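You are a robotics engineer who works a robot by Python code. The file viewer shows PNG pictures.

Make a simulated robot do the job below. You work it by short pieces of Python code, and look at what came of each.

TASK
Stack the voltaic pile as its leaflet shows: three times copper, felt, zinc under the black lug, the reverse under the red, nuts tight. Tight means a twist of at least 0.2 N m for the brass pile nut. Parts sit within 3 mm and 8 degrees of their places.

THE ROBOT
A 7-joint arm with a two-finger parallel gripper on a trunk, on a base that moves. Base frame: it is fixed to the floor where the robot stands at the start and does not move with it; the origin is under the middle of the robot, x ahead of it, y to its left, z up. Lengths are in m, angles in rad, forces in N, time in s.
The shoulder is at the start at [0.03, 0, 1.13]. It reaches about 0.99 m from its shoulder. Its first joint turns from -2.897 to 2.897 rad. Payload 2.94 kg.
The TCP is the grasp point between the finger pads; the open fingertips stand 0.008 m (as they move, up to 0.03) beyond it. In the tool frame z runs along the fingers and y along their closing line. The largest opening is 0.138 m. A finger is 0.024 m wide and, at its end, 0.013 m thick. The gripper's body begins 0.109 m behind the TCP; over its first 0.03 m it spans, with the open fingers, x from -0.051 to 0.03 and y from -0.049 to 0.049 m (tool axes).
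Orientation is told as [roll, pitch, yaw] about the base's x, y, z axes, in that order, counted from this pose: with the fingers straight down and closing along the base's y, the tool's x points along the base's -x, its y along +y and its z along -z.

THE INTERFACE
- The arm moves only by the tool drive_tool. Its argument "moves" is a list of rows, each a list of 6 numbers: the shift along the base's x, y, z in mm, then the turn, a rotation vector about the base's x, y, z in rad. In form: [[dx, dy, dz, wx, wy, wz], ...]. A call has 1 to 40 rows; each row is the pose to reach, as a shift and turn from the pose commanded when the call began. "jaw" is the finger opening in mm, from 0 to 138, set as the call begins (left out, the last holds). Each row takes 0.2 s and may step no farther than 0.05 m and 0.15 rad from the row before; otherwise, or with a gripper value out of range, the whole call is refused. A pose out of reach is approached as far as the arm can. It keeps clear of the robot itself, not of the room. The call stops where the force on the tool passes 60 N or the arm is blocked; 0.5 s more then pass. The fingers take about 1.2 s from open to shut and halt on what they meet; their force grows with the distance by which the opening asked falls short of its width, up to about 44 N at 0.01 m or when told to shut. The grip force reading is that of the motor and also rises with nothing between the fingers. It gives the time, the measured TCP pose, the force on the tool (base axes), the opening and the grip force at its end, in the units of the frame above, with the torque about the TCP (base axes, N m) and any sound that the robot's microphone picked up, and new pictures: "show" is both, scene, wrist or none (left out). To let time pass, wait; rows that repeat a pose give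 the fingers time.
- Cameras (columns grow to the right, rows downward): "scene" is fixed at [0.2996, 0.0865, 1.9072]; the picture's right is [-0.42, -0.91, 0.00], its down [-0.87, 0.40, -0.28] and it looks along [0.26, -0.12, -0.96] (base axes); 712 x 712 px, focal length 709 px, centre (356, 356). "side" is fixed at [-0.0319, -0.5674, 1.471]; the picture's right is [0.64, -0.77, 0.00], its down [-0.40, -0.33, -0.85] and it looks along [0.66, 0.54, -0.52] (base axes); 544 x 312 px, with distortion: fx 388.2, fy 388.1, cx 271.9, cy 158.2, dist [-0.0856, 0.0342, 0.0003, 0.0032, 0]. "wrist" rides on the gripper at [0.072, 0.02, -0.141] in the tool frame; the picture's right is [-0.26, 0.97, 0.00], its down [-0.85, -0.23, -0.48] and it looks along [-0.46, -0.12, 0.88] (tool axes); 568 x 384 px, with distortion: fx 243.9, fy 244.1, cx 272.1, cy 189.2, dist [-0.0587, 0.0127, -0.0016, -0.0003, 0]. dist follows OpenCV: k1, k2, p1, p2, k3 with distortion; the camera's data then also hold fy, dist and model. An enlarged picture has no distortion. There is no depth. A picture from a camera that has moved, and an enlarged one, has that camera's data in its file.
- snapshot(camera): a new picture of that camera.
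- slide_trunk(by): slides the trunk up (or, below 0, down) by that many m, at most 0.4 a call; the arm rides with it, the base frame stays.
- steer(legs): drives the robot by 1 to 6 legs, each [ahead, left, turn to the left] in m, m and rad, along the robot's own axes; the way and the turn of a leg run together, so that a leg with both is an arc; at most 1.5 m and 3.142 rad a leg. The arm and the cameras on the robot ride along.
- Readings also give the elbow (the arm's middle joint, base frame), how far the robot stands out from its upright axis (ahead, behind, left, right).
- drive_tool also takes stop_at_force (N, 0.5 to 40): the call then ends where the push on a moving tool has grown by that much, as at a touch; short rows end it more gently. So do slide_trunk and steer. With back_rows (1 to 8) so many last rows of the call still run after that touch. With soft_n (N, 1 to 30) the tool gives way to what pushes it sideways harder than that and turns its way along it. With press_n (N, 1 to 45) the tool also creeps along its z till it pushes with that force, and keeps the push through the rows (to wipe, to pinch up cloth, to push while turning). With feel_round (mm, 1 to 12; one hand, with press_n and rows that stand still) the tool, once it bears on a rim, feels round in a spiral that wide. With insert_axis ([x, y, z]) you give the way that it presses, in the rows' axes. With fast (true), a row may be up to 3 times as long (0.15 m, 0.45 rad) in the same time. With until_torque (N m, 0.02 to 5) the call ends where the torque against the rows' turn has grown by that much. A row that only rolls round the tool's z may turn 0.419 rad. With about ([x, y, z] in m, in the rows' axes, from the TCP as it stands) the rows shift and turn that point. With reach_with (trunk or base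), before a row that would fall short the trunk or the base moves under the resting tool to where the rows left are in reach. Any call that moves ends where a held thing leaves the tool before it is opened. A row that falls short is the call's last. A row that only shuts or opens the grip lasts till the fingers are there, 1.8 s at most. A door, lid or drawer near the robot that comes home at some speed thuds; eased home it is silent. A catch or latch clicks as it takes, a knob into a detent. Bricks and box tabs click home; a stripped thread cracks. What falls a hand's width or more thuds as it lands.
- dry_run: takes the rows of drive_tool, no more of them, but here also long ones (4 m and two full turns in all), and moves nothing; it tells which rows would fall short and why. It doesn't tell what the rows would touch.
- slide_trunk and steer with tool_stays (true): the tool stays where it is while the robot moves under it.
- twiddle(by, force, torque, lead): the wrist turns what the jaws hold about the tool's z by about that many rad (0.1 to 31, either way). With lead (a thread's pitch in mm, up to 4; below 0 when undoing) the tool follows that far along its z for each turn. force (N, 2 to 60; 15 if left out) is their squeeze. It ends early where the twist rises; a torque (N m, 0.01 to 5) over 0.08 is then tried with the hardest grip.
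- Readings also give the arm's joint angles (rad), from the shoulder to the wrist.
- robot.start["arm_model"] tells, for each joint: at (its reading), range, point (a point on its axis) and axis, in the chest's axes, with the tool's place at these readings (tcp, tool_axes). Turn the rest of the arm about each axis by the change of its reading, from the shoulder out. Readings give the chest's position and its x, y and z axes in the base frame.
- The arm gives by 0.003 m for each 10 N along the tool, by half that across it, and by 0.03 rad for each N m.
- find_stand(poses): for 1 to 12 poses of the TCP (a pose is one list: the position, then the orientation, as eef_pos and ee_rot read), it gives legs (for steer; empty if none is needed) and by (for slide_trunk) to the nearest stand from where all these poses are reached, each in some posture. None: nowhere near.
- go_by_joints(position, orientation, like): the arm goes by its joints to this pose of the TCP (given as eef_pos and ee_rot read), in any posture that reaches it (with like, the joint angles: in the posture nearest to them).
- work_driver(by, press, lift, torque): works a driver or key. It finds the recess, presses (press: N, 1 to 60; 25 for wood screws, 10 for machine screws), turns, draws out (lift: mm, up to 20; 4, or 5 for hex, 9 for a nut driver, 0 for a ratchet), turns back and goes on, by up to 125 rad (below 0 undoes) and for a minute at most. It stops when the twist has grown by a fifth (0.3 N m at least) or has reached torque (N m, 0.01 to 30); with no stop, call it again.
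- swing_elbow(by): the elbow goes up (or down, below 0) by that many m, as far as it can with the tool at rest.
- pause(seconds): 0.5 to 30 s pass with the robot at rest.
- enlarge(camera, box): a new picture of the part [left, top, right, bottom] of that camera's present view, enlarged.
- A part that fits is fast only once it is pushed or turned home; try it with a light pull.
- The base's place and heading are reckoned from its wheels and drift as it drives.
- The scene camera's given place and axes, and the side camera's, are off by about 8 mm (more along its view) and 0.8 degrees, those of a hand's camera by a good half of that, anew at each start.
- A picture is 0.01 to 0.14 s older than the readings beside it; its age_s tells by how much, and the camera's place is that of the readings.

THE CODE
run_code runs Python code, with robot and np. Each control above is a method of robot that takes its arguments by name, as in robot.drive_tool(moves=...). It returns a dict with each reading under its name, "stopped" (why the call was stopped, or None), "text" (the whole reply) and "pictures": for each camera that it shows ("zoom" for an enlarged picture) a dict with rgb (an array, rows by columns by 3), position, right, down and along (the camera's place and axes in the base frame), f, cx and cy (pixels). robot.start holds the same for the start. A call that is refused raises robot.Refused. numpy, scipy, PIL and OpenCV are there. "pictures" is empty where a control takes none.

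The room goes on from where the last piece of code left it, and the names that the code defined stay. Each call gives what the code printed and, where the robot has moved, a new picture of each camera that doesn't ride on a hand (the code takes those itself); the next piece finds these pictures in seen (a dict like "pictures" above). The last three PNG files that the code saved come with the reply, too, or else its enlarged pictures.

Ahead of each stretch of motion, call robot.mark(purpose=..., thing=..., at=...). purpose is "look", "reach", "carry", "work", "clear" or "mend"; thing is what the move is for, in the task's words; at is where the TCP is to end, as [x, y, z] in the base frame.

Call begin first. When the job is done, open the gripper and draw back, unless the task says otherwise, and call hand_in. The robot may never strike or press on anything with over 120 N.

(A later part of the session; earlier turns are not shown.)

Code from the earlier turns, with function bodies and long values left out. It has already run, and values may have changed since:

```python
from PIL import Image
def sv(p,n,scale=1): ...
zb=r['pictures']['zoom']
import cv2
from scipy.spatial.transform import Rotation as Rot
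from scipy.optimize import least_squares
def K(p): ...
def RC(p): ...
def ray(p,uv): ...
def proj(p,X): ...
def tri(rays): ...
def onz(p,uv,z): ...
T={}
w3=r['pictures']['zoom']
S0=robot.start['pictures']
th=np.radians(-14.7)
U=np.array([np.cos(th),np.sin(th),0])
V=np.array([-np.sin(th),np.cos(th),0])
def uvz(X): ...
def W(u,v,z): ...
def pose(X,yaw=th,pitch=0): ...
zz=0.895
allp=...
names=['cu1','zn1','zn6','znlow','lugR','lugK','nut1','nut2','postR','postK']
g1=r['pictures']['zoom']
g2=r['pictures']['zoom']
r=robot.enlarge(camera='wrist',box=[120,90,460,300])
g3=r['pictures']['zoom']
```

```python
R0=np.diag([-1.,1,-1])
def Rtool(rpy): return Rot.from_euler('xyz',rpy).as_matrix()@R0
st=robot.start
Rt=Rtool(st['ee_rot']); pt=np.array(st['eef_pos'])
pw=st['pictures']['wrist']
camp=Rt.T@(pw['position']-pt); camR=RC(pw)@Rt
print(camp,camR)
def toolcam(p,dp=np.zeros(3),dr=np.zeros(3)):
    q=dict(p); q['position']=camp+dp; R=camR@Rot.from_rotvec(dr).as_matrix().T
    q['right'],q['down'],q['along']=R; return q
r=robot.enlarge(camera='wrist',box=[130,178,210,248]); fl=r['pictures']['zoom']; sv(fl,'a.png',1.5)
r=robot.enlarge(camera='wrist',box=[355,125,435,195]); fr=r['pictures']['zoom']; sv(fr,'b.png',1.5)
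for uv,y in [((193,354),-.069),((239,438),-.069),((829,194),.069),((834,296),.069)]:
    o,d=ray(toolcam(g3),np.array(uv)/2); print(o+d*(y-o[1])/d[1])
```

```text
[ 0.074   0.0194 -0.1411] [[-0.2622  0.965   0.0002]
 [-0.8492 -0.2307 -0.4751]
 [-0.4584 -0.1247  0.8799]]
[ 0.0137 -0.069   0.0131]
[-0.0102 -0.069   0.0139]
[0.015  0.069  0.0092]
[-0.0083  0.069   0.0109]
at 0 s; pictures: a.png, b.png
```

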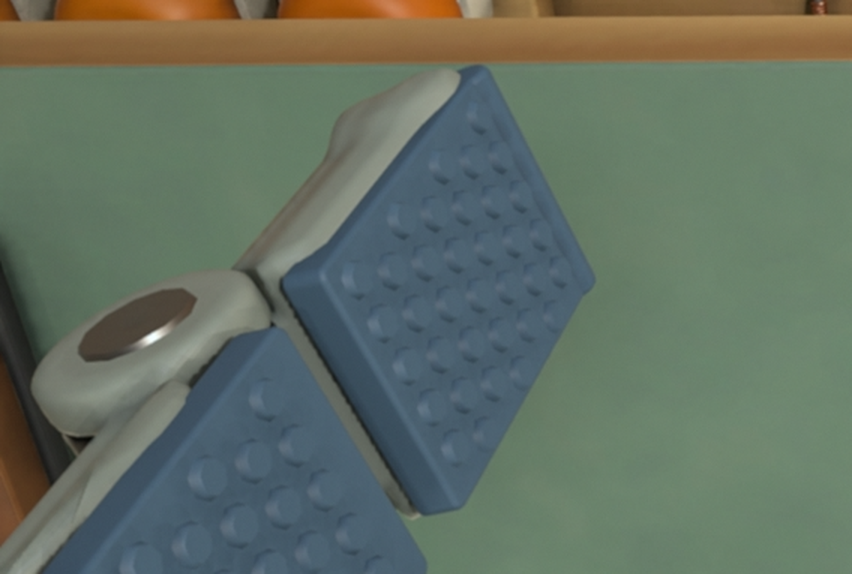

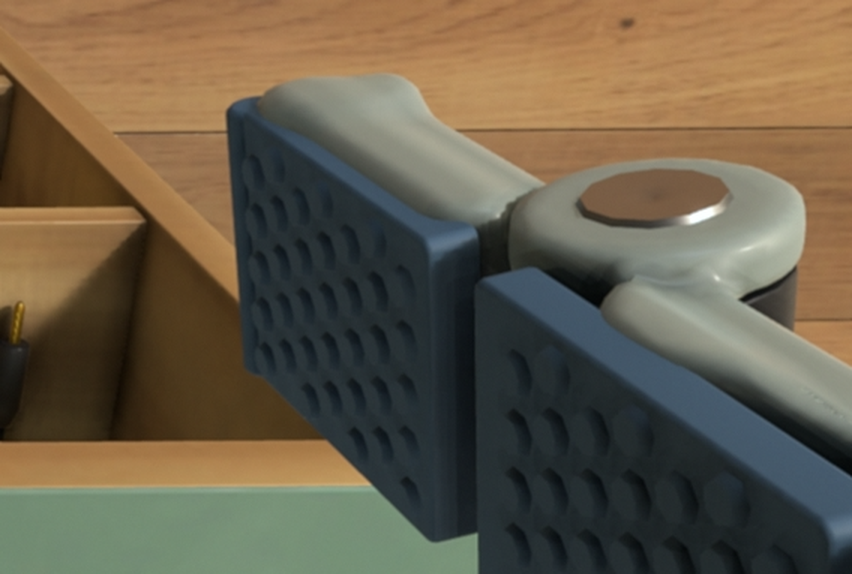

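```python
tgt=W(0.126,0.33,0)[:2]
a=th
M=np.array([[np.sin(a)/a,-(1-np.cos(a))/a],[(1-np.cos(a))/a,np.sin(a)/a]])
leg=np.linalg.solve(M,tgt); print(tgt,leg)
endtcp=W(0.126+0.3418,0.33+0.2653,1.139)
robot.mark(purpose='reach',thing='copper disc',at=[float(x) for x in endtcp])
r=robot.steer(legs=[[float(leg[0]),float(leg[1]),float(a)]])
print(r['text']); last=r
r=robot.snapshot(camera='wrist'); sv(r['pictures']['wrist'],'a.png',2); print(r.keys()); print({k:v for k,v in r['pictures']['wrist'].items() if k!='rgb'})
```

```text
[0.2056 0.2872] [0.1676 0.312 ]
t: 3.4
eef_pos: [0.5994, 0.4565, 1.1391]
ee_rot: [0.001, 0.0, -0.248]
wrist_force: [0.1, -0.8, -0.3]
torque: [-0.03, 0.04, -0.01]
width: 0.1381
grip_force: 0.0
joint angles: [-0.658, 0.087, 0.052, 1.794, -0.005, 1.26, 0.712]
elbow: [0.2915, 0.305, 1.4886]
trunk travel left (down, up): [-0.35, 0.104]
robot x, y, heading: [0.2043, 0.283, -0.25]
stands out: [0.392, 0.283, 0.359, 0.283]
chest position: [0.2037, 0.2831, 1.1302]
chest axes: [[0.9692, -0.2463, -0.0001], [0.2463, 0.9692, 0.0002], [0.0, -0.0002, 1.0]]
dict_keys(['stopped', 'text', 'taken', 'pictures'])
{'position': array([0.5337, 0.493 , 1.2798]), 'right': array([ 0.4929,  0.8701, -0.0001]), 'down': array([ 0.7659, -0.4339,  0.4747]), 'along': array([ 0.4129, -0.234 , -0.8802]), 'f': 243.9, 'cx': 272.1, 'cy': 189.2, 'fy': 244.1, 'dist': array([-0.0587,  0.0127, -0.0016, -0.0003,  0.    ]), 'model': 'radial', 'age_s': 0.136}
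at 3 s; pictures: scene, side, a.png
```

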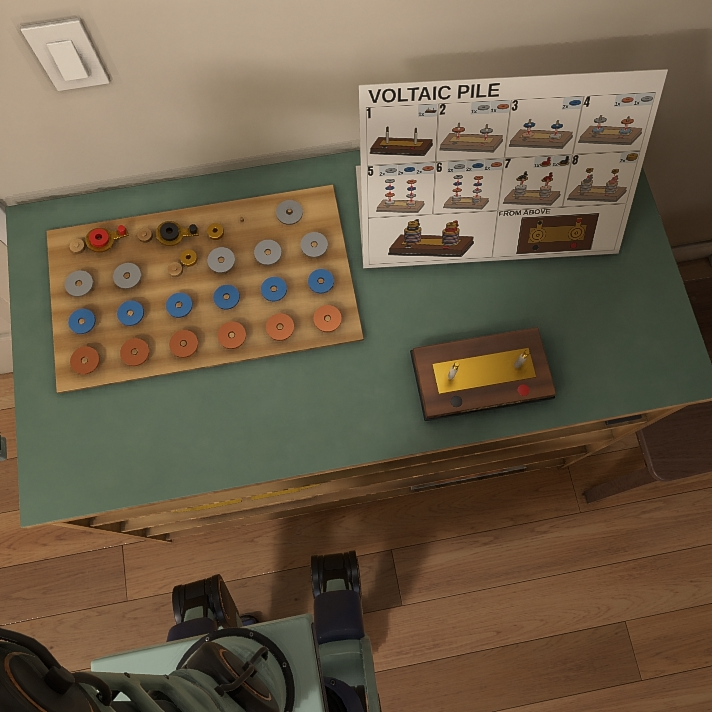

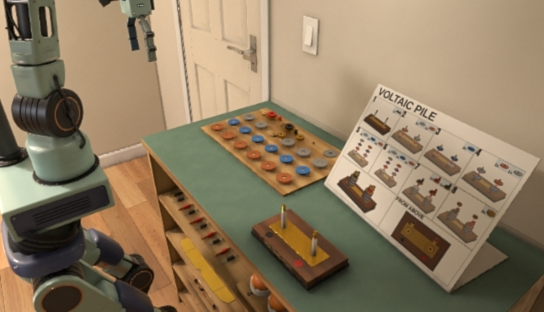

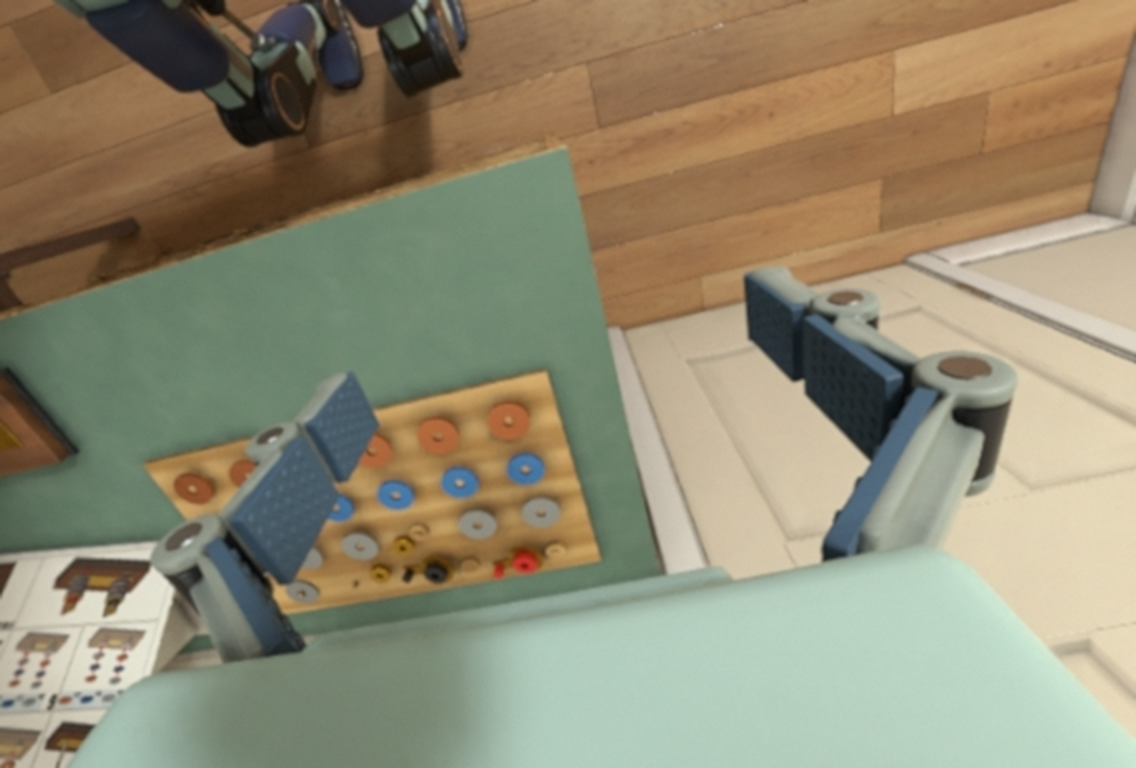

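```python
import datetime
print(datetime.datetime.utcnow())
from scipy.ndimage import map_coordinates, gaussian_filter1d
def samp(p,X):
    uv=proj(p,X.reshape(-1,3)); im=np.asarray(p['rgb'],float)
    out=np.stack([map_coordinates(im[...,c],[uv[:,1]-PXO,uv[:,0]-PXO],order=1,mode='constant',cval=np.nan) for c in range(3)],-1)
    return out.reshape(X.shape[:-1]+(3,))
PXO=0.5
def circfit(P,w=None,c0=None,r0=None,fs=0.00012):
    f=lambda x:np.linalg.norm(P-x[:2],axis=1)-x[2]
    best=None; rng=np.random.default_rng(0)
    for _ in range(150):
        a,b,c=P[rng.choice(len(P),3,replace=False)]
        A=2*np.array([b-a,c-a])
        if abs(np.linalg.det(A))<1e-9: continue
        cc=np.linalg.solve(A,[b@b-a@a,c@c-a@a]); x=np.r_[cc,np.linalg.norm(a-cc)]
        if r0 is not None and abs(x[2]-r0)>0.2*r0: continue
        s=np.sum(np.exp(-(f(x)/fs/1.5)**2))
        if best is None or s>best[0]: best=(s,x)
    if best is None: return None,None
    x=least_squares(f,best[1],loss='cauchy',f_scale=fs,x_scale=1e-3).x
    return x,np.abs(f(x))<2.5*fs
def fit_ring(p,C,Ro,Ri,ax=(np.array([1.,0,0]),np.array([0,1.,0])),thr=14,it=3,fs=0.00012,dbg=None,start=0.5):
    C=np.array(C,float); e1,e2=ax
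    ang=np.linspace(0,2*np.pi,120,endpoint=False); D2=np.c_[np.cos(ang),np.sin(ang)]
    dr=0.00005; rs=np.arange(0,Ro*1.5,dr)
    res={}
    for k in range(it):
        X=C+rs[None,:,None]*(D2[:,None,0:1]*e1+D2[:,None,1:2]*e2)
        I=samp(p,X); I=gaussian_filter1d(I,1.5,axis=1)
        mid=int((Ri+(Ro-Ri)*start)/dr)
        face=np.nanmedian(I[:,mid-10:mid+10].reshape(-1,3),0)
        Po=[];Pi=[]
        G=np.linalg.norm(np.gradient(I,axis=1),axis=2)
        for j in range(len(ang)):
            loc=I[j,mid]
            if not np.isfinite(loc).all() or np.linalg.norm(loc-face)>45: continue
            for sgn,L in((1,Po),(-1,Pi)):
                i=mid; ref=loc.copy(); ok=False
                while 12<i<len(rs)-12:
                    i+=sgn
                    if not np.isfinite(I[j,i]).all(): break
                    if np.linalg.norm(I[j,i]-ref)>thr: ok=True;break
                    ref=0.97*ref+0.03*I[j,i]
                if not ok: continue
                while 1<i<len(rs)-2 and G[j,i+sgn]>G[j,i]: i+=sgn
                while 1<i<len(rs)-2 and G[j,i-sgn]>G[j,i]: i-=sgn
                L.append(rs[i]*D2[j])
        if len(Po)<10: return None
        Po=np.array(Po); xo,ino=circfit(Po,r0=Ro,fs=fs)
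        if xo is None: return None
        res=dict(C=C+xo[0]*e1+xo[1]*e2,R=xo[2],n=int(ino.sum()),Po=C+Po[:,:1]*e1+Po[:,1:]*e2,ino=ino,face=face)
        if len(Pi)>10:
            Pi=np.array(Pi); xi,ini=circfit(Pi,r0=Ri,fs=fs)
            if xi is not None: res.update(Ci=C+xi[0]*e1+xi[1]*e2,Ri=xi[2],ni=int(ini.sum()),Pi=C+Pi[:,:1]*e1+Pi[:,1:]*e2,ini=ini)
        C=res['C']
    return res
def draw(p,fits,name,scale=1.5,pts=None):
    im=cv2.resize(np.asarray(p['rgb']).astype('uint8'),None,fx=scale,fy=scale,interpolation=cv2.INTER_CUBIC)
    for f in fits:
        if f is None: continue
        for P,i in ((f['Po'],f['ino']),(f.get('Pi'),f.get('ini'))):
            if P is None: continue
            for uv,ok in zip(proj(p,P)*scale,i): cv2.circle(im,(int(uv[0]),int(uv[1])),1,(0,255,0) if ok else (255,0,255),-1)
    if pts is not None:
        for uv in proj(p,pts)*scale: cv2.circle(im,(int(uv[0]),int(uv[1])),1,(0,255,255),-1)
    Image.fromarray(im).save(name)
def zoom(cam,X,half):
    p=robot.snapshot(camera=cam)['pictures'][cam]
    c=proj(p,X)[0]; h,w=p['rgb'].shape[:2]; hx=half*w/h
    c=np.clip(c,[hx,half],[w-hx,h-half])
    return robot.enlarge(camera=cam,box=[float(c[0]-hx),float(c[1]-half),float(c[0]+hx),float(c[1]+half)])['pictures']['zoom']
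# initial part list from scene picture
pix={'cu':[(96,496),(204,478),(309,460),(414,442),(517,424),(620,406)],'f':[(90,412),(195,395),(300,377),(402,360),(504,342),(606,325)],'zn':[(83,330),(187,314),None,(391,280),(491,263),(591,246)]}
P0={}
for k,l in pix.items():
    for i,u in enumerate(l):
        if u: P0[f'{k}{i+1}']=onz(zb,u,0.872)
P0['znlow']=onz(zb,(538,176),0.864)
Rn=lambda k:0.0205 if k[0]=='f' else 0.022
Fs={}
for k,X in P0.items():
    z=zoom('scene',X,56); f=fit_ring(z,X,Rn(k),0.0053,fs=0.00015); Fs[k]=(z,f)
    print(k,uvz(f['C']),round(f['R'],5),f['n'],(f['Ci']-f['C'])[:2],round(f['Ri'],5),f['ni'])
draw(Fs['cu1'][0],[Fs['cu1'][1]],'a.png')
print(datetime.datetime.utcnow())
```

```text
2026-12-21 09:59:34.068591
cu1 [0.6368 0.513  0.872 ] 0.02168 120 [0. 0.] 0.00556 119
cu2 [0.6365 0.4371 0.872 ] 0.02167 120 [ 0. -0.] 0.00555 120
cu3 [0.6367 0.3619 0.872 ] 0.02165 120 [ 0. -0.] 0.00555 120
cu4 [0.6375 0.2877 0.872 ] 0.02163 120 [ 0. -0.] 0.00555 120
cu5 [0.6377 0.2127 0.872 ] 0.02162 120 [0. 0.] 0.00554 120
cu6 [0.6383 0.1383 0.872 ] 0.0216 120 [ 0. -0.] 0.00554 120
f1 [0.7007 0.5131 0.872 ] 0.02019 120 [0. 0.] 0.00556 120
f2 [0.7009 0.438  0.872 ] 0.02017 120 [0. 0.] 0.00555 120
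f3 [0.7009 0.3621 0.872 ] 0.02016 120 [0. 0.] 0.00554 120
f4 [0.7013 0.2879 0.872 ] 0.02014 120 [0. 0.] 0.00554 120
f5 [0.7015 0.213  0.872 ] 0.02013 120 [ 0. -0.] 0.00553 120
f6 [0.7017 0.1382 0.872 ] 0.02011 120 [0. 0.] 0.00553 120
zn1 [0.7646 0.5133 0.872 ] 0.02165 120 [-0. -0.] 0.00556 119
zn2 [0.7644 0.4376 0.872 ] 0.02163 120 [0. 0.] 0.00554 120
zn4 [0.7651 0.2882 0.872 ] 0.02161 120 [ 0. -0.] 0.00554 120
zn5 [0.7652 0.2134 0.872 ] 0.02159 120 [ 0. -0.] 0.00553 120
zn6 [0.7654 0.1385 0.872 ] 0.02157 120 [ 0. -0.] 0.00553 119
znlow [0.8337 0.169  0.864 ] 0.02155 120 [0. 0.] 0.00553 119
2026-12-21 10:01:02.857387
at 3 s; pictures: a.png
```

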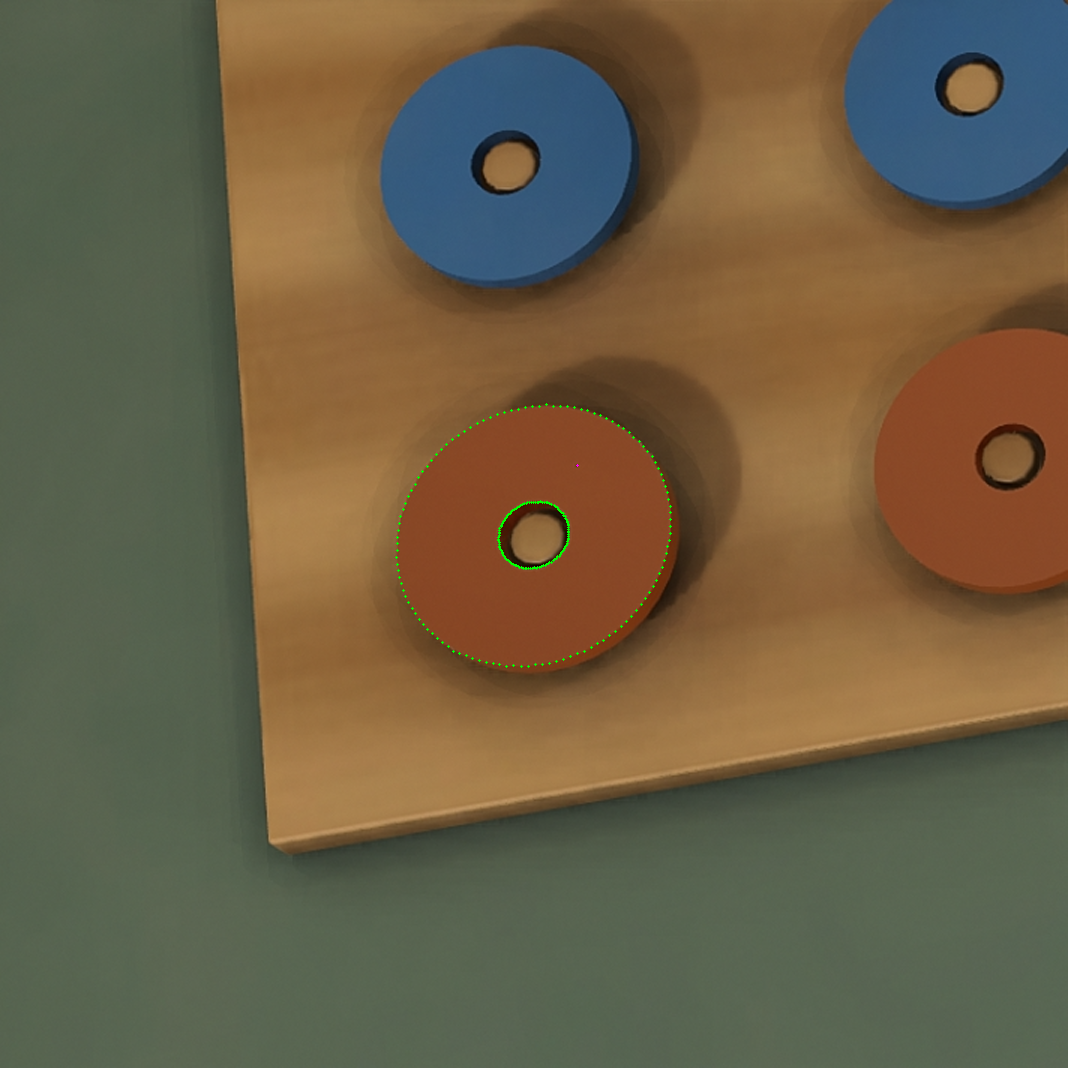

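```python
OBS=[]   # dict(view, name, n(xy normalised), a (R/depth) )
VIEWS={}
def addview(vid,kind,p,rd=None): VIEWS[vid]=dict(kind=kind,pos=np.array(p['position'],float),R=RC(p),rd=rd)
def addobs(vid,name,p,X,R=None,sig=1e-4):
    c=RC(p)@(np.array(X)-p['position']); OBS.append(dict(v=vid,name=name,n=c[:2]/c[2],a=None if R is None else R/c[2],sig=sig))
addview('scene','scene',S0['scene']); addview('side','side',S0['side'])
for k,(z,f) in Fs.items(): addobs('scene',k,z,f['C'],f['R'],sig=5e-5)
def findring(p,X,Ro,Ri=0.0055,col=None,rad=0.02,**kw):
    # search near X for the annulus centre
    best=None
    ang=np.linspace(0,2*np.pi,24,endpoint=False); D=np.c_[np.cos(ang),np.sin(ang),0*ang]
    g=np.arange(-rad,rad+1e-9,0.0015); G=np.array([[a,b,0] for a in g for b in g])
    pts=X+G[:,None,None,:]+np.array([Ri+0.002,(Ro+Ri)/2,Ro-0.0015])[None,:,None,None]*D[None,None]
    I=samp(p,pts).reshape(len(G),-1,3)
    s=np.nanmean(np.minimum(np.linalg.norm(I-np.nanmedian(I,1,keepdims=True),axis=2),30),1)
    ho=samp(p,X+G[:,None,:]+0.002*D[None]); so=samp(p,X+G[:,None,:]+(Ro+0.003)*D[None])
    med=np.nanmedian(I,1,keepdims=True)
    s=s-0.3*np.nanmean(np.minimum(np.linalg.norm(ho-med,axis=2),40),1)-0.3*np.nanmean(np.minimum(np.linalg.norm(so-med,axis=2),40),1)
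    s[np.isnan(I).any(axis=(1,2))]=1e9
    return fit_ring(p,X+G[np.nanargmin(s)],Ro,Ri,**kw)
Rn=lambda k:0.0201 if k[0]=='f' else 0.0216
import warnings; warnings.filterwarnings('ignore')
Fd={}
for k in ['cu1','cu3','cu6','f1','f4','f6','zn1','zn4','zn6','znlow']:
    X=Fs[k][1]['C']; z=zoom('side',X,26); f=findring(z,X,Rn(k),rad=0.03,fs=0.0003); Fd[k]=(z,f)
    print(k,uvz(f['C']),round(f['R'],5),f['n'],(f['Ci']-f['C'])[:2],round(f['Ri'],5),f['ni'])
Fw={}
for k in ['cu1','cu2','cu6','f1','f2','f3','zn1','zn2','zn4']:
    X=Fs[k][1]['C']; z=zoom('wrist',X,32); f=findring(z,X,Rn(k),rad=0.025,fs=0.0002); Fw[k]=(z,f)
    print(k,uvz(f['C']),round(f['R'],5),f['n'],(f['Ci']-f['C'])[:2],round(f['Ri'],5),f['ni'],z['position'])
draw(Fd['cu6'][0],[Fd['cu6'][1]],'a.png');draw(Fw['cu1'][0],[Fw['cu1'][1]],'b.png')
```

```text
cu1 [0.6514 0.5127 0.872 ] 0.02189 103 [-0.      0.0001] 0.00553 109
cu3 [0.6507 0.3606 0.872 ] 0.02194 112 [-0.0001 -0.0001] 0.00559 102
cu6 [0.6519 0.1347 0.872 ] 0.02201 120 [ 0. -0.] 0.0056 120
f1 [0.7164 0.5126 0.872 ] 0.02034 110 [-0.0002 -0.0002] 0.00554 106
f4 [0.7165 0.2857 0.872 ] 0.02043 118 [-0. -0.] 0.00561 113
f6 [0.7165 0.1341 0.872 ] 0.02047 117 [-0. -0.] 0.00559 116
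zn1 [0.7817 0.5128 0.872 ] 0.02195 116 [-0.0001 -0.    ] 0.00556 115
zn4 [0.7821 0.2859 0.872 ] 0.02206 115 [-0.     -0.0001] 0.00552 120
zn6 [0.7822 0.1342 0.872 ] 0.02203 120 [-0.0001 -0.    ] 0.00557 117
znlow [0.8524 0.1646 0.864 ] 0.02202 118 [0. 0.] 0.00556 102
cu1 [0.6423 0.5092 0.872 ] 0.02154 120 [-0.0001  0.0001] 0.00548 120 [0.5337 0.493  1.2798]
cu2 [0.6414 0.4339 0.872 ] 0.02153 120 [-0.      0.0001] 0.00549 120 [0.5337 0.493  1.2798]
cu6 [0.641  0.1368 0.872 ] 0.02157 99 [ 0.     -0.0001] 0.00546 117 [0.5337 0.493  1.2798]
f1 [0.706  0.5087 0.872 ] 0.0201 120 [-0.  0.] 0.00545 119 [0.5337 0.493  1.2798]
f2 [0.7056 0.4343 0.872 ] 0.02011 120 [0. 0.] 0.00542 120 [0.5337 0.493  1.2798]
f3 [0.7051 0.359  0.872 ] 0.0201 119 [0.     0.0001] 0.00547 120 [0.5337 0.493  1.2798]
zn1 [0.7696 0.5085 0.872 ] 0.02155 120 [-0.0001  0.0001] 0.00548 120 [0.5337 0.493  1.2798]
zn2 [0.7687 0.4334 0.872 ] 0.02154 120 [-0.0001  0.0001] 0.00542 120 [0.5337 0.493  1.2798]
zn4 [0.7685 0.285  0.872 ] 0.02157 120 [-0.  0.] 0.00546 117 [0.5337 0.493  1.2798]
at 3 s; pictures: a.png, b.png
```

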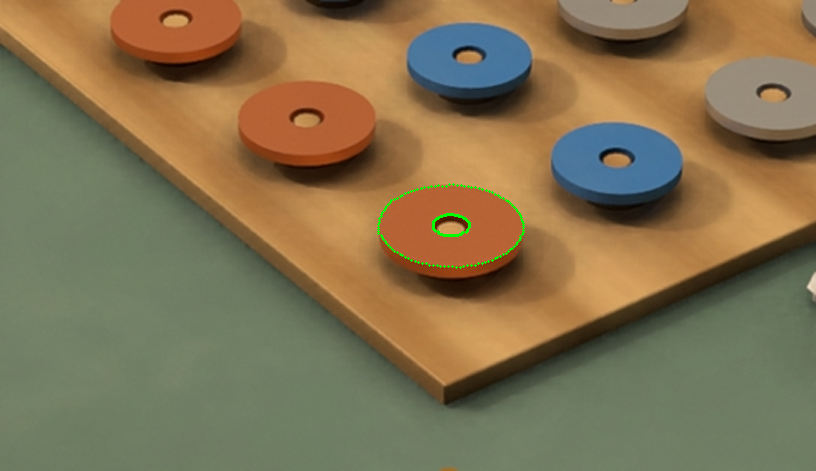

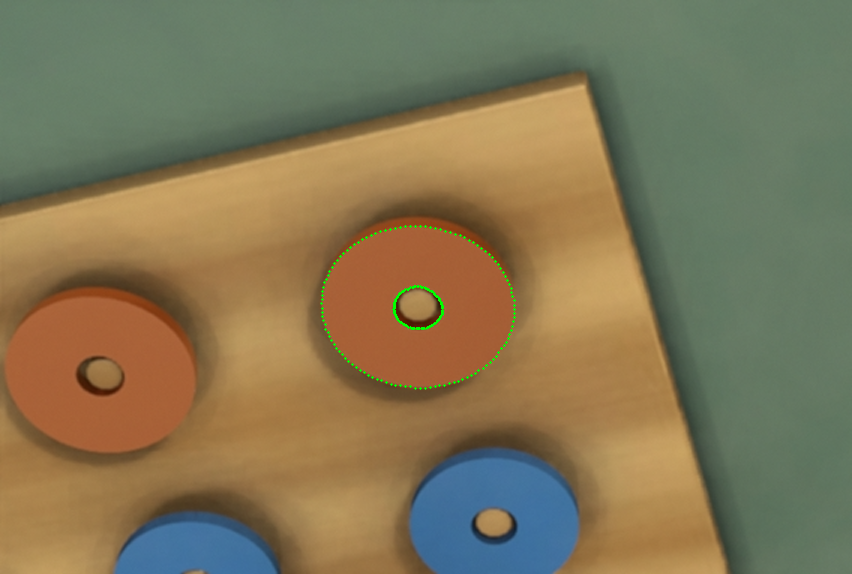

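```python
addview('w0','wrist',Fw['cu1'][0],last)
for k,(z,f) in Fw.items(): addobs('w0',k,z,f['C'],f['R'],sig=1.5e-4)
for k,(z,f) in Fd.items(): addobs('side',k,z,f['C'],None,sig=1.5e-4)
LOG=[]
cmdP=np.array(last['eef_pos'],float); cmdR=Rot.from_euler('z',-0.2489)
def smooth(pts,rad=0.04):
    pts=[np.array(p,float) for p in pts]; out=[pts[0]]
    rads=rad if hasattr(rad,'__len__') else [rad]*(len(pts)-2)
    for i in range(1,len(pts)-1):
        a,b,c=pts[i-1:i+2]; la,lc=np.linalg.norm(b-a),np.linalg.norm(c-b)
        ri=rads[i-1]; ra,rc=(ri if hasattr(ri,'__len__') else (ri,ri))
        ra=min(ra,la*(1.0 if i==1 else 0.5)); rc=min(rc,lc*(1.0 if i==len(pts)-2 else 0.5))
        p0=b+(a-b)/la*ra; p2=b+(c-b)/lc*rc
        for t in np.linspace(0,1,25): out.append((1-t)**2*p0+2*t*(1-t)*b+t*t*p2)
    out.append(pts[-1]); out=np.array(out)
    s=np.r_[0,np.cumsum(np.linalg.norm(np.diff(out,axis=0),axis=1))]
    return out,s
def plan(pts,Rend=None,vmax=0.046,acc=0.016,v0=0.0,v1=0.0,rad=0.04,rspan=(0.0,1.0),nmin=1):
    P,s=smooth([cmdP]+list(pts),rad); L=s[-1]
    w=np.zeros(3) if Rend is None else (Rend*cmdR.inv()).as_rotvec()
    g=np.linspace(0,L,2001); gm=(g[1:]+g[:-1])/2
    v=np.minimum(vmax,np.minimum(np.sqrt(v0**2+2*acc*gm),np.sqrt(v1**2+2*acc*(L-gm))))
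    t=np.r_[0,np.cumsum(np.diff(g)/np.maximum(v,1e-9))]
    n=max(nmin,int(np.ceil(t[-1])))
    while True:
        ss=np.interp(np.arange(1,n+1)/n*t[-1],t,g) if L>1e-7 else np.zeros(n)
        x=np.clip(((ss/L if L>1e-7 else np.arange(1,n+1)/n)-rspan[0])/(rspan[1]-rspan[0]),0,1); fr=0.5*x+0.5*x*x*(3-2*x)
        if np.max(np.diff(np.r_[0,fr]))*np.linalg.norm(w)<0.145 or n>=40: break
        n+=1
    X=np.c_[[np.interp(ss,s,P[:,i]) for i in range(3)]].T
    return [[*map(float,(X[i]-cmdP)*1000),*map(float,fr[i]*w)] for i in range(n)]
def run(rows,quiet=False,**kw):
    global cmdP,cmdR,last
    r=robot.drive_tool(moves=rows,**kw); last=r
    if r['stopped'] is None:
        cmdP=cmdP+np.array(rows[-1][:3])/1000; cmdR=Rot.from_rotvec(rows[-1][3:])*cmdR
    else:
        cmdP=np.array(r['eef_pos'],float)
    LOG.append(dict(cmdP=cmdP.copy(),cmdR=cmdR,r={k:v for k,v in r.items() if k!='pictures'}))
    if not quiet: show(r)
    return r
def show(r):
    e=(Rot.from_euler('xyz',r['ee_rot'])*cmdR.inv()).as_rotvec()
    print(f"t={r['t']} uvz={uvz(np.array(r['eef_pos']))} err_mm={np.round((np.array(r['eef_pos'])-cmdP)*1000,1)} rerr={np.round(e,3)} F={r['wrist_force']} T={r['torque']} w={r['width']} g={r['grip_force']} chest={r['chest position'][2]} stop={r['stopped']}", {k:v for k,v in r.items() if k not in st and k!='pictures'})
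def mark(p,t,X): robot.mark(purpose=p,thing=t,at=[round(float(x),4) for x in X])
Rz=lambda a:Rot.from_euler('z',a)
tg=W(0.642,0.509,0.945)
rows=plan([W(0.635,0.513,1.02),tg],Rz(th),rad=0.08)
print(np.round(rows,2)); print(robot.dry_run(moves=rows)['text'])
mark('reach','copper disc',tg)
r=run(rows,jaw=58); print(r['text'])
p=robot.snapshot(camera='wrist')['pictures']['wrist']; sv(p,'a.png',2); print(p['position'])
```

```text
[[   4.66   -3.9    -3.83    0.      0.     -0.  ]
 [  17.85  -14.95  -14.66    0.      0.     -0.  ]
 [  39.58  -33.14  -32.51    0.      0.     -0.  ]
 [  66.57  -55.75  -54.68    0.      0.     -0.  ]
 [  93.63  -78.42  -76.93    0.      0.     -0.  ]
 [ 118.54  -99.34 -102.91    0.      0.     -0.01]
 [ 137.48 -115.4  -136.13    0.      0.     -0.01]
 [ 146.94 -123.61 -167.11    0.      0.     -0.01]
 [ 150.08 -126.44 -186.98    0.      0.     -0.01]
 [ 150.75 -127.07 -194.1     0.      0.     -0.01]]
every row is in reach
t=5.6 uvz=[0.642  0.5091 0.9449] err_mm=[ 0.1  0.1 -0.1] rerr=[-0.001  0.004 -0.   ] F=[-0.1, -0.7, 0.2] T=[-0.02, -0.02, -0.02] w=0.0576 g=0.1 chest=1.1302 stop=None {"joints allow a turn about the tool's z of": [3.316, -4.189]}
t: 5.6
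eef_pos: [0.7502, 0.3295, 0.9449]
ee_rot: [-0.002, 0.004, -0.257]
wrist_force: [-0.1, -0.7, 0.2]
torque: [-0.02, -0.02, -0.02]
width: 0.0576
grip_force: 0.1
joint angles: [-0.389, 0.588, -0.047, 1.665, 0.033, 0.892, 0.335]
elbow: [0.4595, 0.3079, 1.4091]
joints allow a turn about the tool's z of: [3.316, -4.189]
trunk travel left (down, up): [-0.35, 0.104]
robot x, y, heading: [0.2044, 0.2831, -0.25]
stands out: [0.57, 0.283, 0.283, 0.283]
chest position: [0.2039, 0.2834, 1.1302]
chest axes: [[0.9692, -0.2464, -0.0001], [0.2464, 0.9692, 0.0], [0.0001, 0.0, 1.0]]
[0.6852 0.3666 1.0866]
at 6 s; pictures: scene, side, a.png
```

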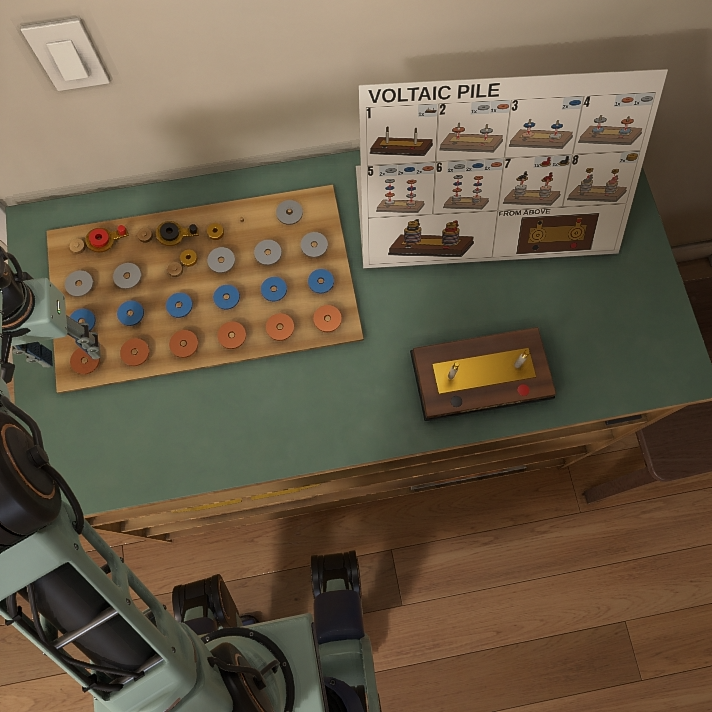

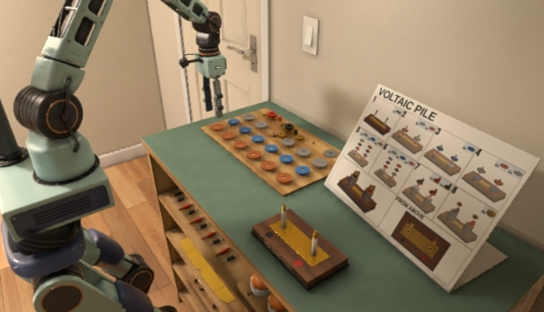

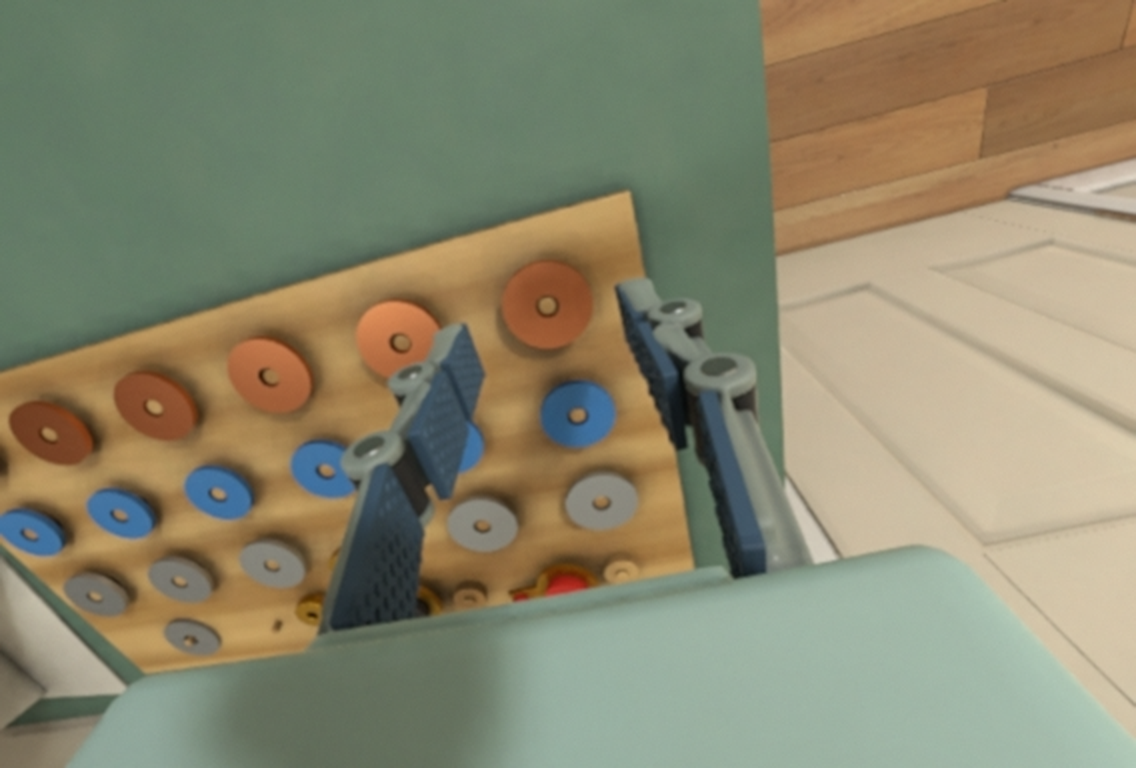

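```python
def camtool(p,rd):
    Rt=Rtool(rd['ee_rot']); return Rt.T@(p['position']-np.array(rd['eef_pos'])), RC(p)@Rt
for v,rd in ((pw,st),(Fw['cu1'][0],VIEWS['w0']['rd']),(p,last)):
    c,R=camtool(v,rd); print(c,Rot.from_matrix(R@camR.T).as_rotvec())
Fw1={}
for k in ['cu1','cu3','cu4','cu5','f1','f4','f5','zn1','zn2','zn4','zn5','zn6','znlow']:
    X=Fs[k][1]['C']+np.array([0.003,-0.004,0]); z=zoom('wrist',X,36); f=findring(z,X,Rn(k),rad=0.012,fs=0.00012); Fw1[k]=(z,f)
    print(k,uvz(f['C']),round(f['R'],5),f['n'],(f['Ci']-f['C'])[:2],round(f['Ri'],5),f['ni'])
draw(Fw1['cu1'][0],[Fw1['cu1'][1]],'a.png')
fl1=robot.enlarge(camera='wrist',box=[180,150,276,214])['pictures']['zoom']; sv(fl1,'b.png',2)
fr1=robot.enlarge(camera='wrist',box=[275,130,371,194])['pictures']['zoom']; sv(fr1,'c.png',2)
```

```text
[ 0.074   0.0194 -0.1411] [0. 0. 0.]
[ 0.0726  0.0194 -0.1407] [-0.0003  0.0018 -0.0015]
[ 0.0729  0.0191 -0.1414] [ 0.0009 -0.0011 -0.0007]
cu1 [0.6445 0.5093 0.872 ] 0.02135 99 [ 0.0004 -0.0002] 0.00537 120
cu3 [0.6437 0.3627 0.872 ] 0.0211 120 [0. 0.] 0.00538 120
cu4 [0.6439 0.2904 0.872 ] 0.02109 116 [-0. -0.] 0.00539 113
cu5 [0.6435 0.2173 0.872 ] 0.02109 100 [-0.  0.] 0.00541 117
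f1 [0.7072 0.5089 0.872 ] 0.01963 120 [-0.  0.] 0.00537 120
f4 [0.7062 0.2902 0.872 ] 0.01965 120 [-0. -0.] 0.00539 120
f5 [0.7059 0.217  0.872 ] 0.01966 120 [ 0. -0.] 0.00539 120
zn1 [0.7695 0.5086 0.872 ] 0.02107 120 [-0.  0.] 0.00538 120
zn2 [0.7688 0.4352 0.872 ] 0.02109 120 [-0.  0.] 0.00537 120
zn4 [0.7687 0.2898 0.872 ] 0.02113 120 [-0.0001  0.0001] 0.00539 120
zn5 [0.7684 0.2167 0.872 ] 0.02111 120 [-0.  0.] 0.0054 119
zn6 [0.768  0.1435 0.872 ] 0.02112 105 [ 0. -0.] 0.00539 115
znlow [0.8356 0.172  0.864 ] 0.02114 119 [ 0.     -0.0001] 0.00536 96
at 6 s; pictures: a.png, b.png, c.png
```

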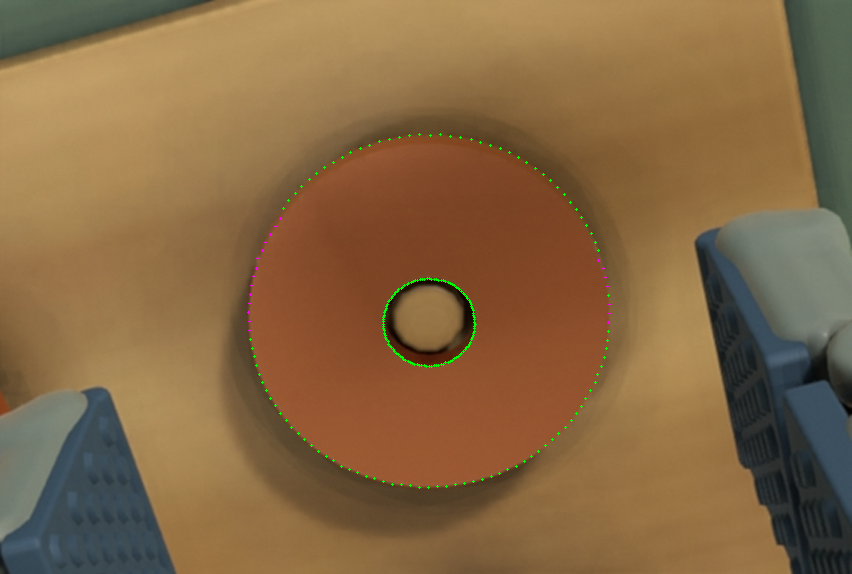

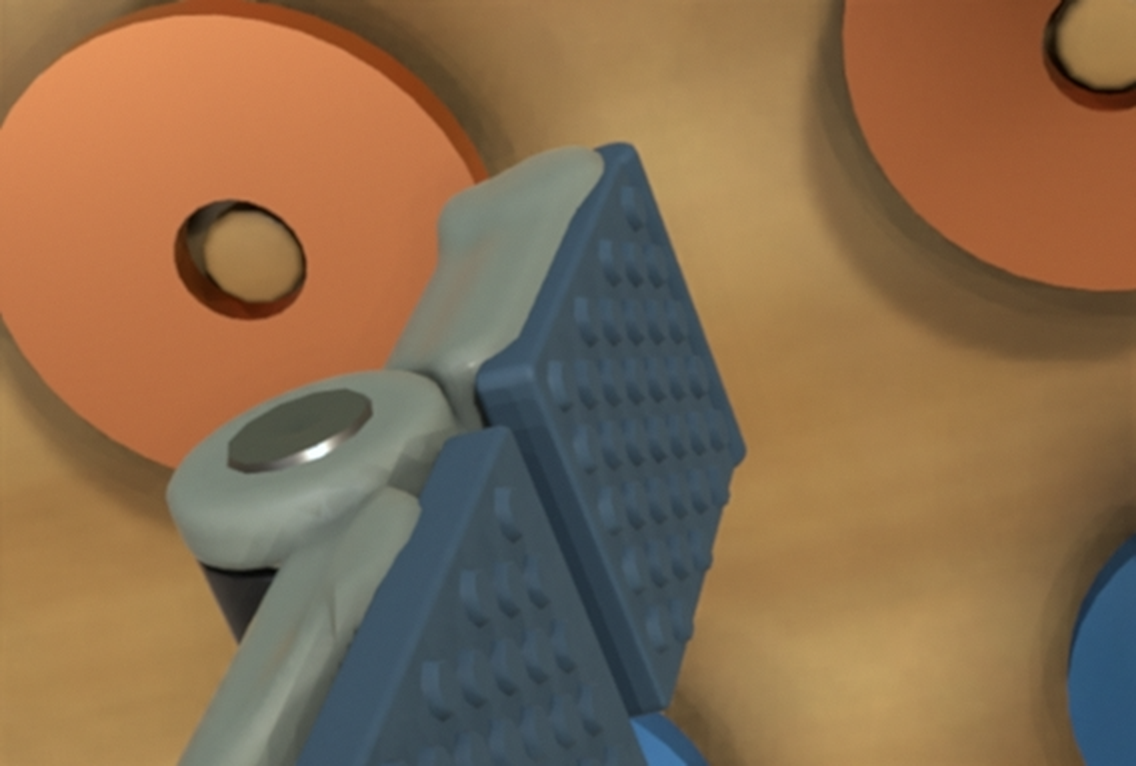

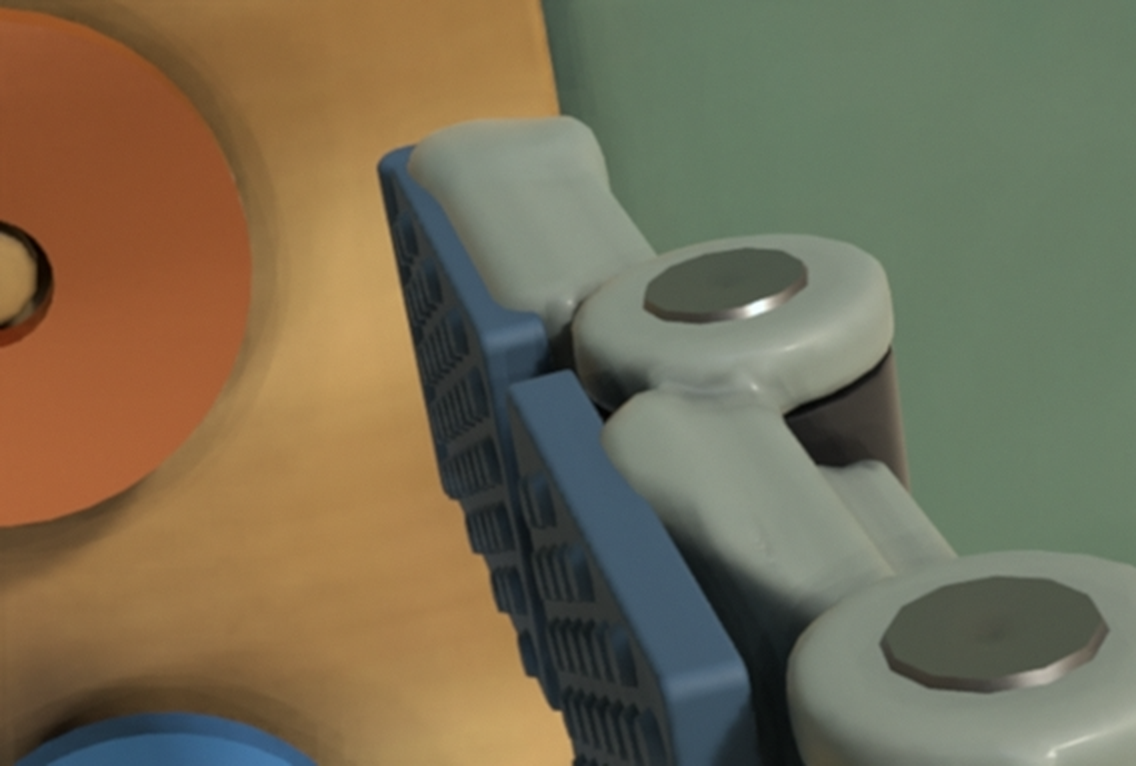

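```python
addview('w1','wrist',Fw1['cu1'][0],last)
def addring(vid,k,z,f,sig=1.5e-4):
    if np.linalg.norm(f['C']-f['Ci'])<0.00015 and f['n']>60: addobs(vid,k,z,f['C'],f['R'],sig=sig)
    else: addobs(vid,k,z,f['Ci'],None,sig=sig*1.5)
for k,(z,f) in Fw1.items(): addring('w1',k,z,f)
PT={k:f['C'].copy() for k,(z,f) in Fs.items()}
CAL=dict(wrist=np.zeros(6),scene=np.zeros(6),side=np.zeros(6),Rm=0.0215,Rf=0.020,views={})
def corr(pos,R,c):  # c: dp in camera axes, dr in camera axes
    return pos+R.T@c[:3], Rot.from_rotvec(c[3:]).as_matrix()@R
def bundle(sv_p=0.00015,sv_r=0.0003,verbose=True):
    names=sorted({o['name'] for o in OBS}); wv=[v for v in VIEWS if VIEWS[v]['kind']=='wrist']
    ni={n:i for i,n in enumerate(names)}; vi={v:i for i,v in enumerate(wv)}
    x0=np.r_[CAL['wrist'],CAL['scene'],CAL['side'],CAL['Rm'],CAL['Rf'],np.concatenate([PT[n] for n in names]),np.concatenate([CAL['views'].get(v,np.zeros(6)) for v in wv])]
    N=len(names)
    def f(x,split=False):
        C=dict(wrist=x[0:6],scene=x[6:12],side=x[12:18]); P=x[20:20+3*N].reshape(-1,3); D=x[20+3*N:].reshape(-1,6)
        cams={}
        for v,d in VIEWS.items():
            c=C[d['kind']]+(D[vi[v]] if v in vi else 0); cams[v]=corr(d['pos'],d['R'],c)
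        out=[]; 
        for o in OBS:
            pos,R=cams[o['v']]; c=R@(P[ni[o['name']]]-pos)
            e=list((c[:2]/c[2]-o['n'])/o['sig'])
            e.append(0 if o['a'] is None else ((x[19] if o['name'][0]=='f' else x[18])/c[2]-o['a'])/o['sig'])
            out+=e
        if split: return np.array(out).reshape(-1,3)
        out+=list(x[0:3]/0.003)+list(x[3:6]/0.006)+list(x[6:9]/0.008)+list(x[9:12]/0.012)+list(x[12:15]/0.008)+list(x[15:18]/0.012)
        out+=list((D[:,:3]/sv_p).ravel())+list((D[:,3:]/sv_r).ravel())
        for grp in (('cu','zn'),('f',)):
            zs=np.array([P[ni[n],2] for n in names if n.startswith(grp) and n[-1].isdigit()]); out+=list((zs-zs.mean())/0.00005)
        return np.array(out)
    s=least_squares(f,x0,loss='soft_l1',x_scale=1e-3); x=s.x
    CAL.update(wrist=x[0:6],scene=x[6:12],side=x[12:18],Rm=x[18],Rf=x[19],views={v:x[20+3*N:].reshape(-1,6)[vi[v]] for v in wv})
    for n in names: PT[n]=x[20+3*ni[n]:23+3*ni[n]].copy()
    if verbose:
        e=f(x,True)
        for v in VIEWS:
            m=[i for i,o in enumerate(OBS) if o['v']==v]
            if m: print(v,len(m),np.sqrt((e[m]**2).mean(0)),CAL['views'].get(v,np.zeros(6))*1000)
        for k in ('wrist','scene','side','Rm','Rf'): print(k,np.array(CAL[k])*1000)
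bundle()
for k in PT: print(k,uvz(PT[k]))
def fix(p,kind='wrist'):
    q=dict(p); pos,R=corr(np.array(p['position'],float),RC(p),CAL[kind]); q['position']=pos; q['right'],q['down'],q['along']=R; return q
```

```text
scene 18 [0.1818 0.194  0.4584] [0. 0. 0. 0. 0. 0.]
side 10 [0.3046 0.2743 0.    ] [0. 0. 0. 0. 0. 0.]
w0 9 [0.4791 0.7127 0.4378] [ 0.0359 -0.141   0.0472 -0.1138 -0.1062  0.0612]
w1 13 [0.2505 0.1713 0.4392] [-0.0338  0.1421 -0.0479  0.113   0.0962 -0.0512]
wrist [ 0.7892  0.1797 -0.2503 -0.2516 -4.0974  4.9223]
scene [ -0.7034   3.0534  -6.3127 -10.2377  -7.0909  -2.7591]
side [ 7.6674 11.833   0.4574 -1.0682  5.9623 -1.9011]
Rm 22.010444115716332
Rf 20.50797205261419
cu1 [0.6488 0.5098 0.8627]
cu2 [0.6483 0.4329 0.8627]
cu3 [0.6484 0.3568 0.8627]
cu4 [0.6491 0.2814 0.8627]
cu5 [0.6491 0.2052 0.8627]
cu6 [0.6497 0.1295 0.8627]
f1 [0.7139 0.5098 0.8627]
f2 [0.714  0.4337 0.8627]
f3 [0.7139 0.3568 0.8627]
f4 [0.7142 0.2815 0.8626]
f5 [0.7143 0.2053 0.8627]
f6 [0.7143 0.1291 0.8627]
zn1 [0.779  0.5099 0.8627]
zn2 [0.7787 0.4332 0.8627]
zn4 [0.7793 0.2815 0.8627]
zn5 [0.7794 0.2053 0.8627]
zn6 [0.7795 0.1291 0.8627]
znlow [0.8495 0.1598 0.8547]
at 6 s; pictures: none, as the robot has not moved
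```

```python
CT=[camtool(v,rd) for v,rd in ((pw,st),(Fw['cu1'][0],VIEWS['w0']['rd']),(p,last))]
def updmount():
    global camp,camR
    camp=np.mean([c for c,R in CT],0); camR=Rot.from_matrix([R for c,R in CT]).mean().as_matrix()
updmount(); print(camp)
def intool(p):
    q=dict(p); pos,R=corr(camp,camR,CAL['wrist']); q['position']=pos; q['right'],q['down'],q['along']=R; return q
FO=[('tipA',-1,0,fl,(484,66),1.5),('tipB',-1,0,fl,(596,281),1.5),('tipA',1,0,fr,(227,106),1.5),('tipB',1,0,fr,(244,369),1.5),
    ('tipA',-1,1,fl1,(633,145),2),('tipB',-1,1,fl1,(746,455),2),('tipA',1,1,fr1,(377,160),2),('tipB',1,1,fr1,(444,493),2),
    ('cap',-1,0,fl,(138,324),1.5),('cap',1,0,fr,(656,197),1.5),('cap',-1,1,fl1,(300,428),2),('cap',1,1,fr1,(725,284),2)]
WW=[0.138,0.0578]
def ff(x):
    d=x[:3]; hw,yo,dz,cx,cy,cz=x[3:9]; out=[]
    for n,s,i,pp,uv,sc in FO:
        z=0.008+dz*i
        X={'tipA':[hw,s*(WW[i]/2+yo),z],'tipB':[-hw,s*(WW[i]/2+yo),z],'cap':[cx,s*(WW[i]/2+cy),z+cz]}[n]
        q=intool(pp); out+=list((proj(q,np.array(X)-d)[0]-np.array(uv)/sc)/q['f']*0.17/0.0002)
    return np.array(out)
s=least_squares(ff,[0,0,0,0.012,0,0.02,0.013,0.01,-0.03],x_scale=1e-3); print(s.x*1000, np.round(s.fun,1))
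print(np.sqrt(np.diag(np.linalg.inv(s.jac.T@s.jac)))*1000)
```

```text
[ 0.0732  0.0193 -0.1411]
[ -1.0269  -2.2767  -4.1459  11.8651  -0.1154  20.717   12.9683  13.6318 -35.6399] [ 0.5 -0.6 -0.1 -0.1  0.4  1.   1.1  0.6  0.2 -0.9  0.4 -0.7 -0.1 -0.   0.1 -0.1 -0.7 -1.4 -0.7  0.7 -0.7  0.3  0.1  0.7]
[0.2727 0.0792 0.5343 0.0913 0.1958 0.3077 0.2769 0.2688 0.5734]
at 6 s; pictures: none, as the robot has not moved
```

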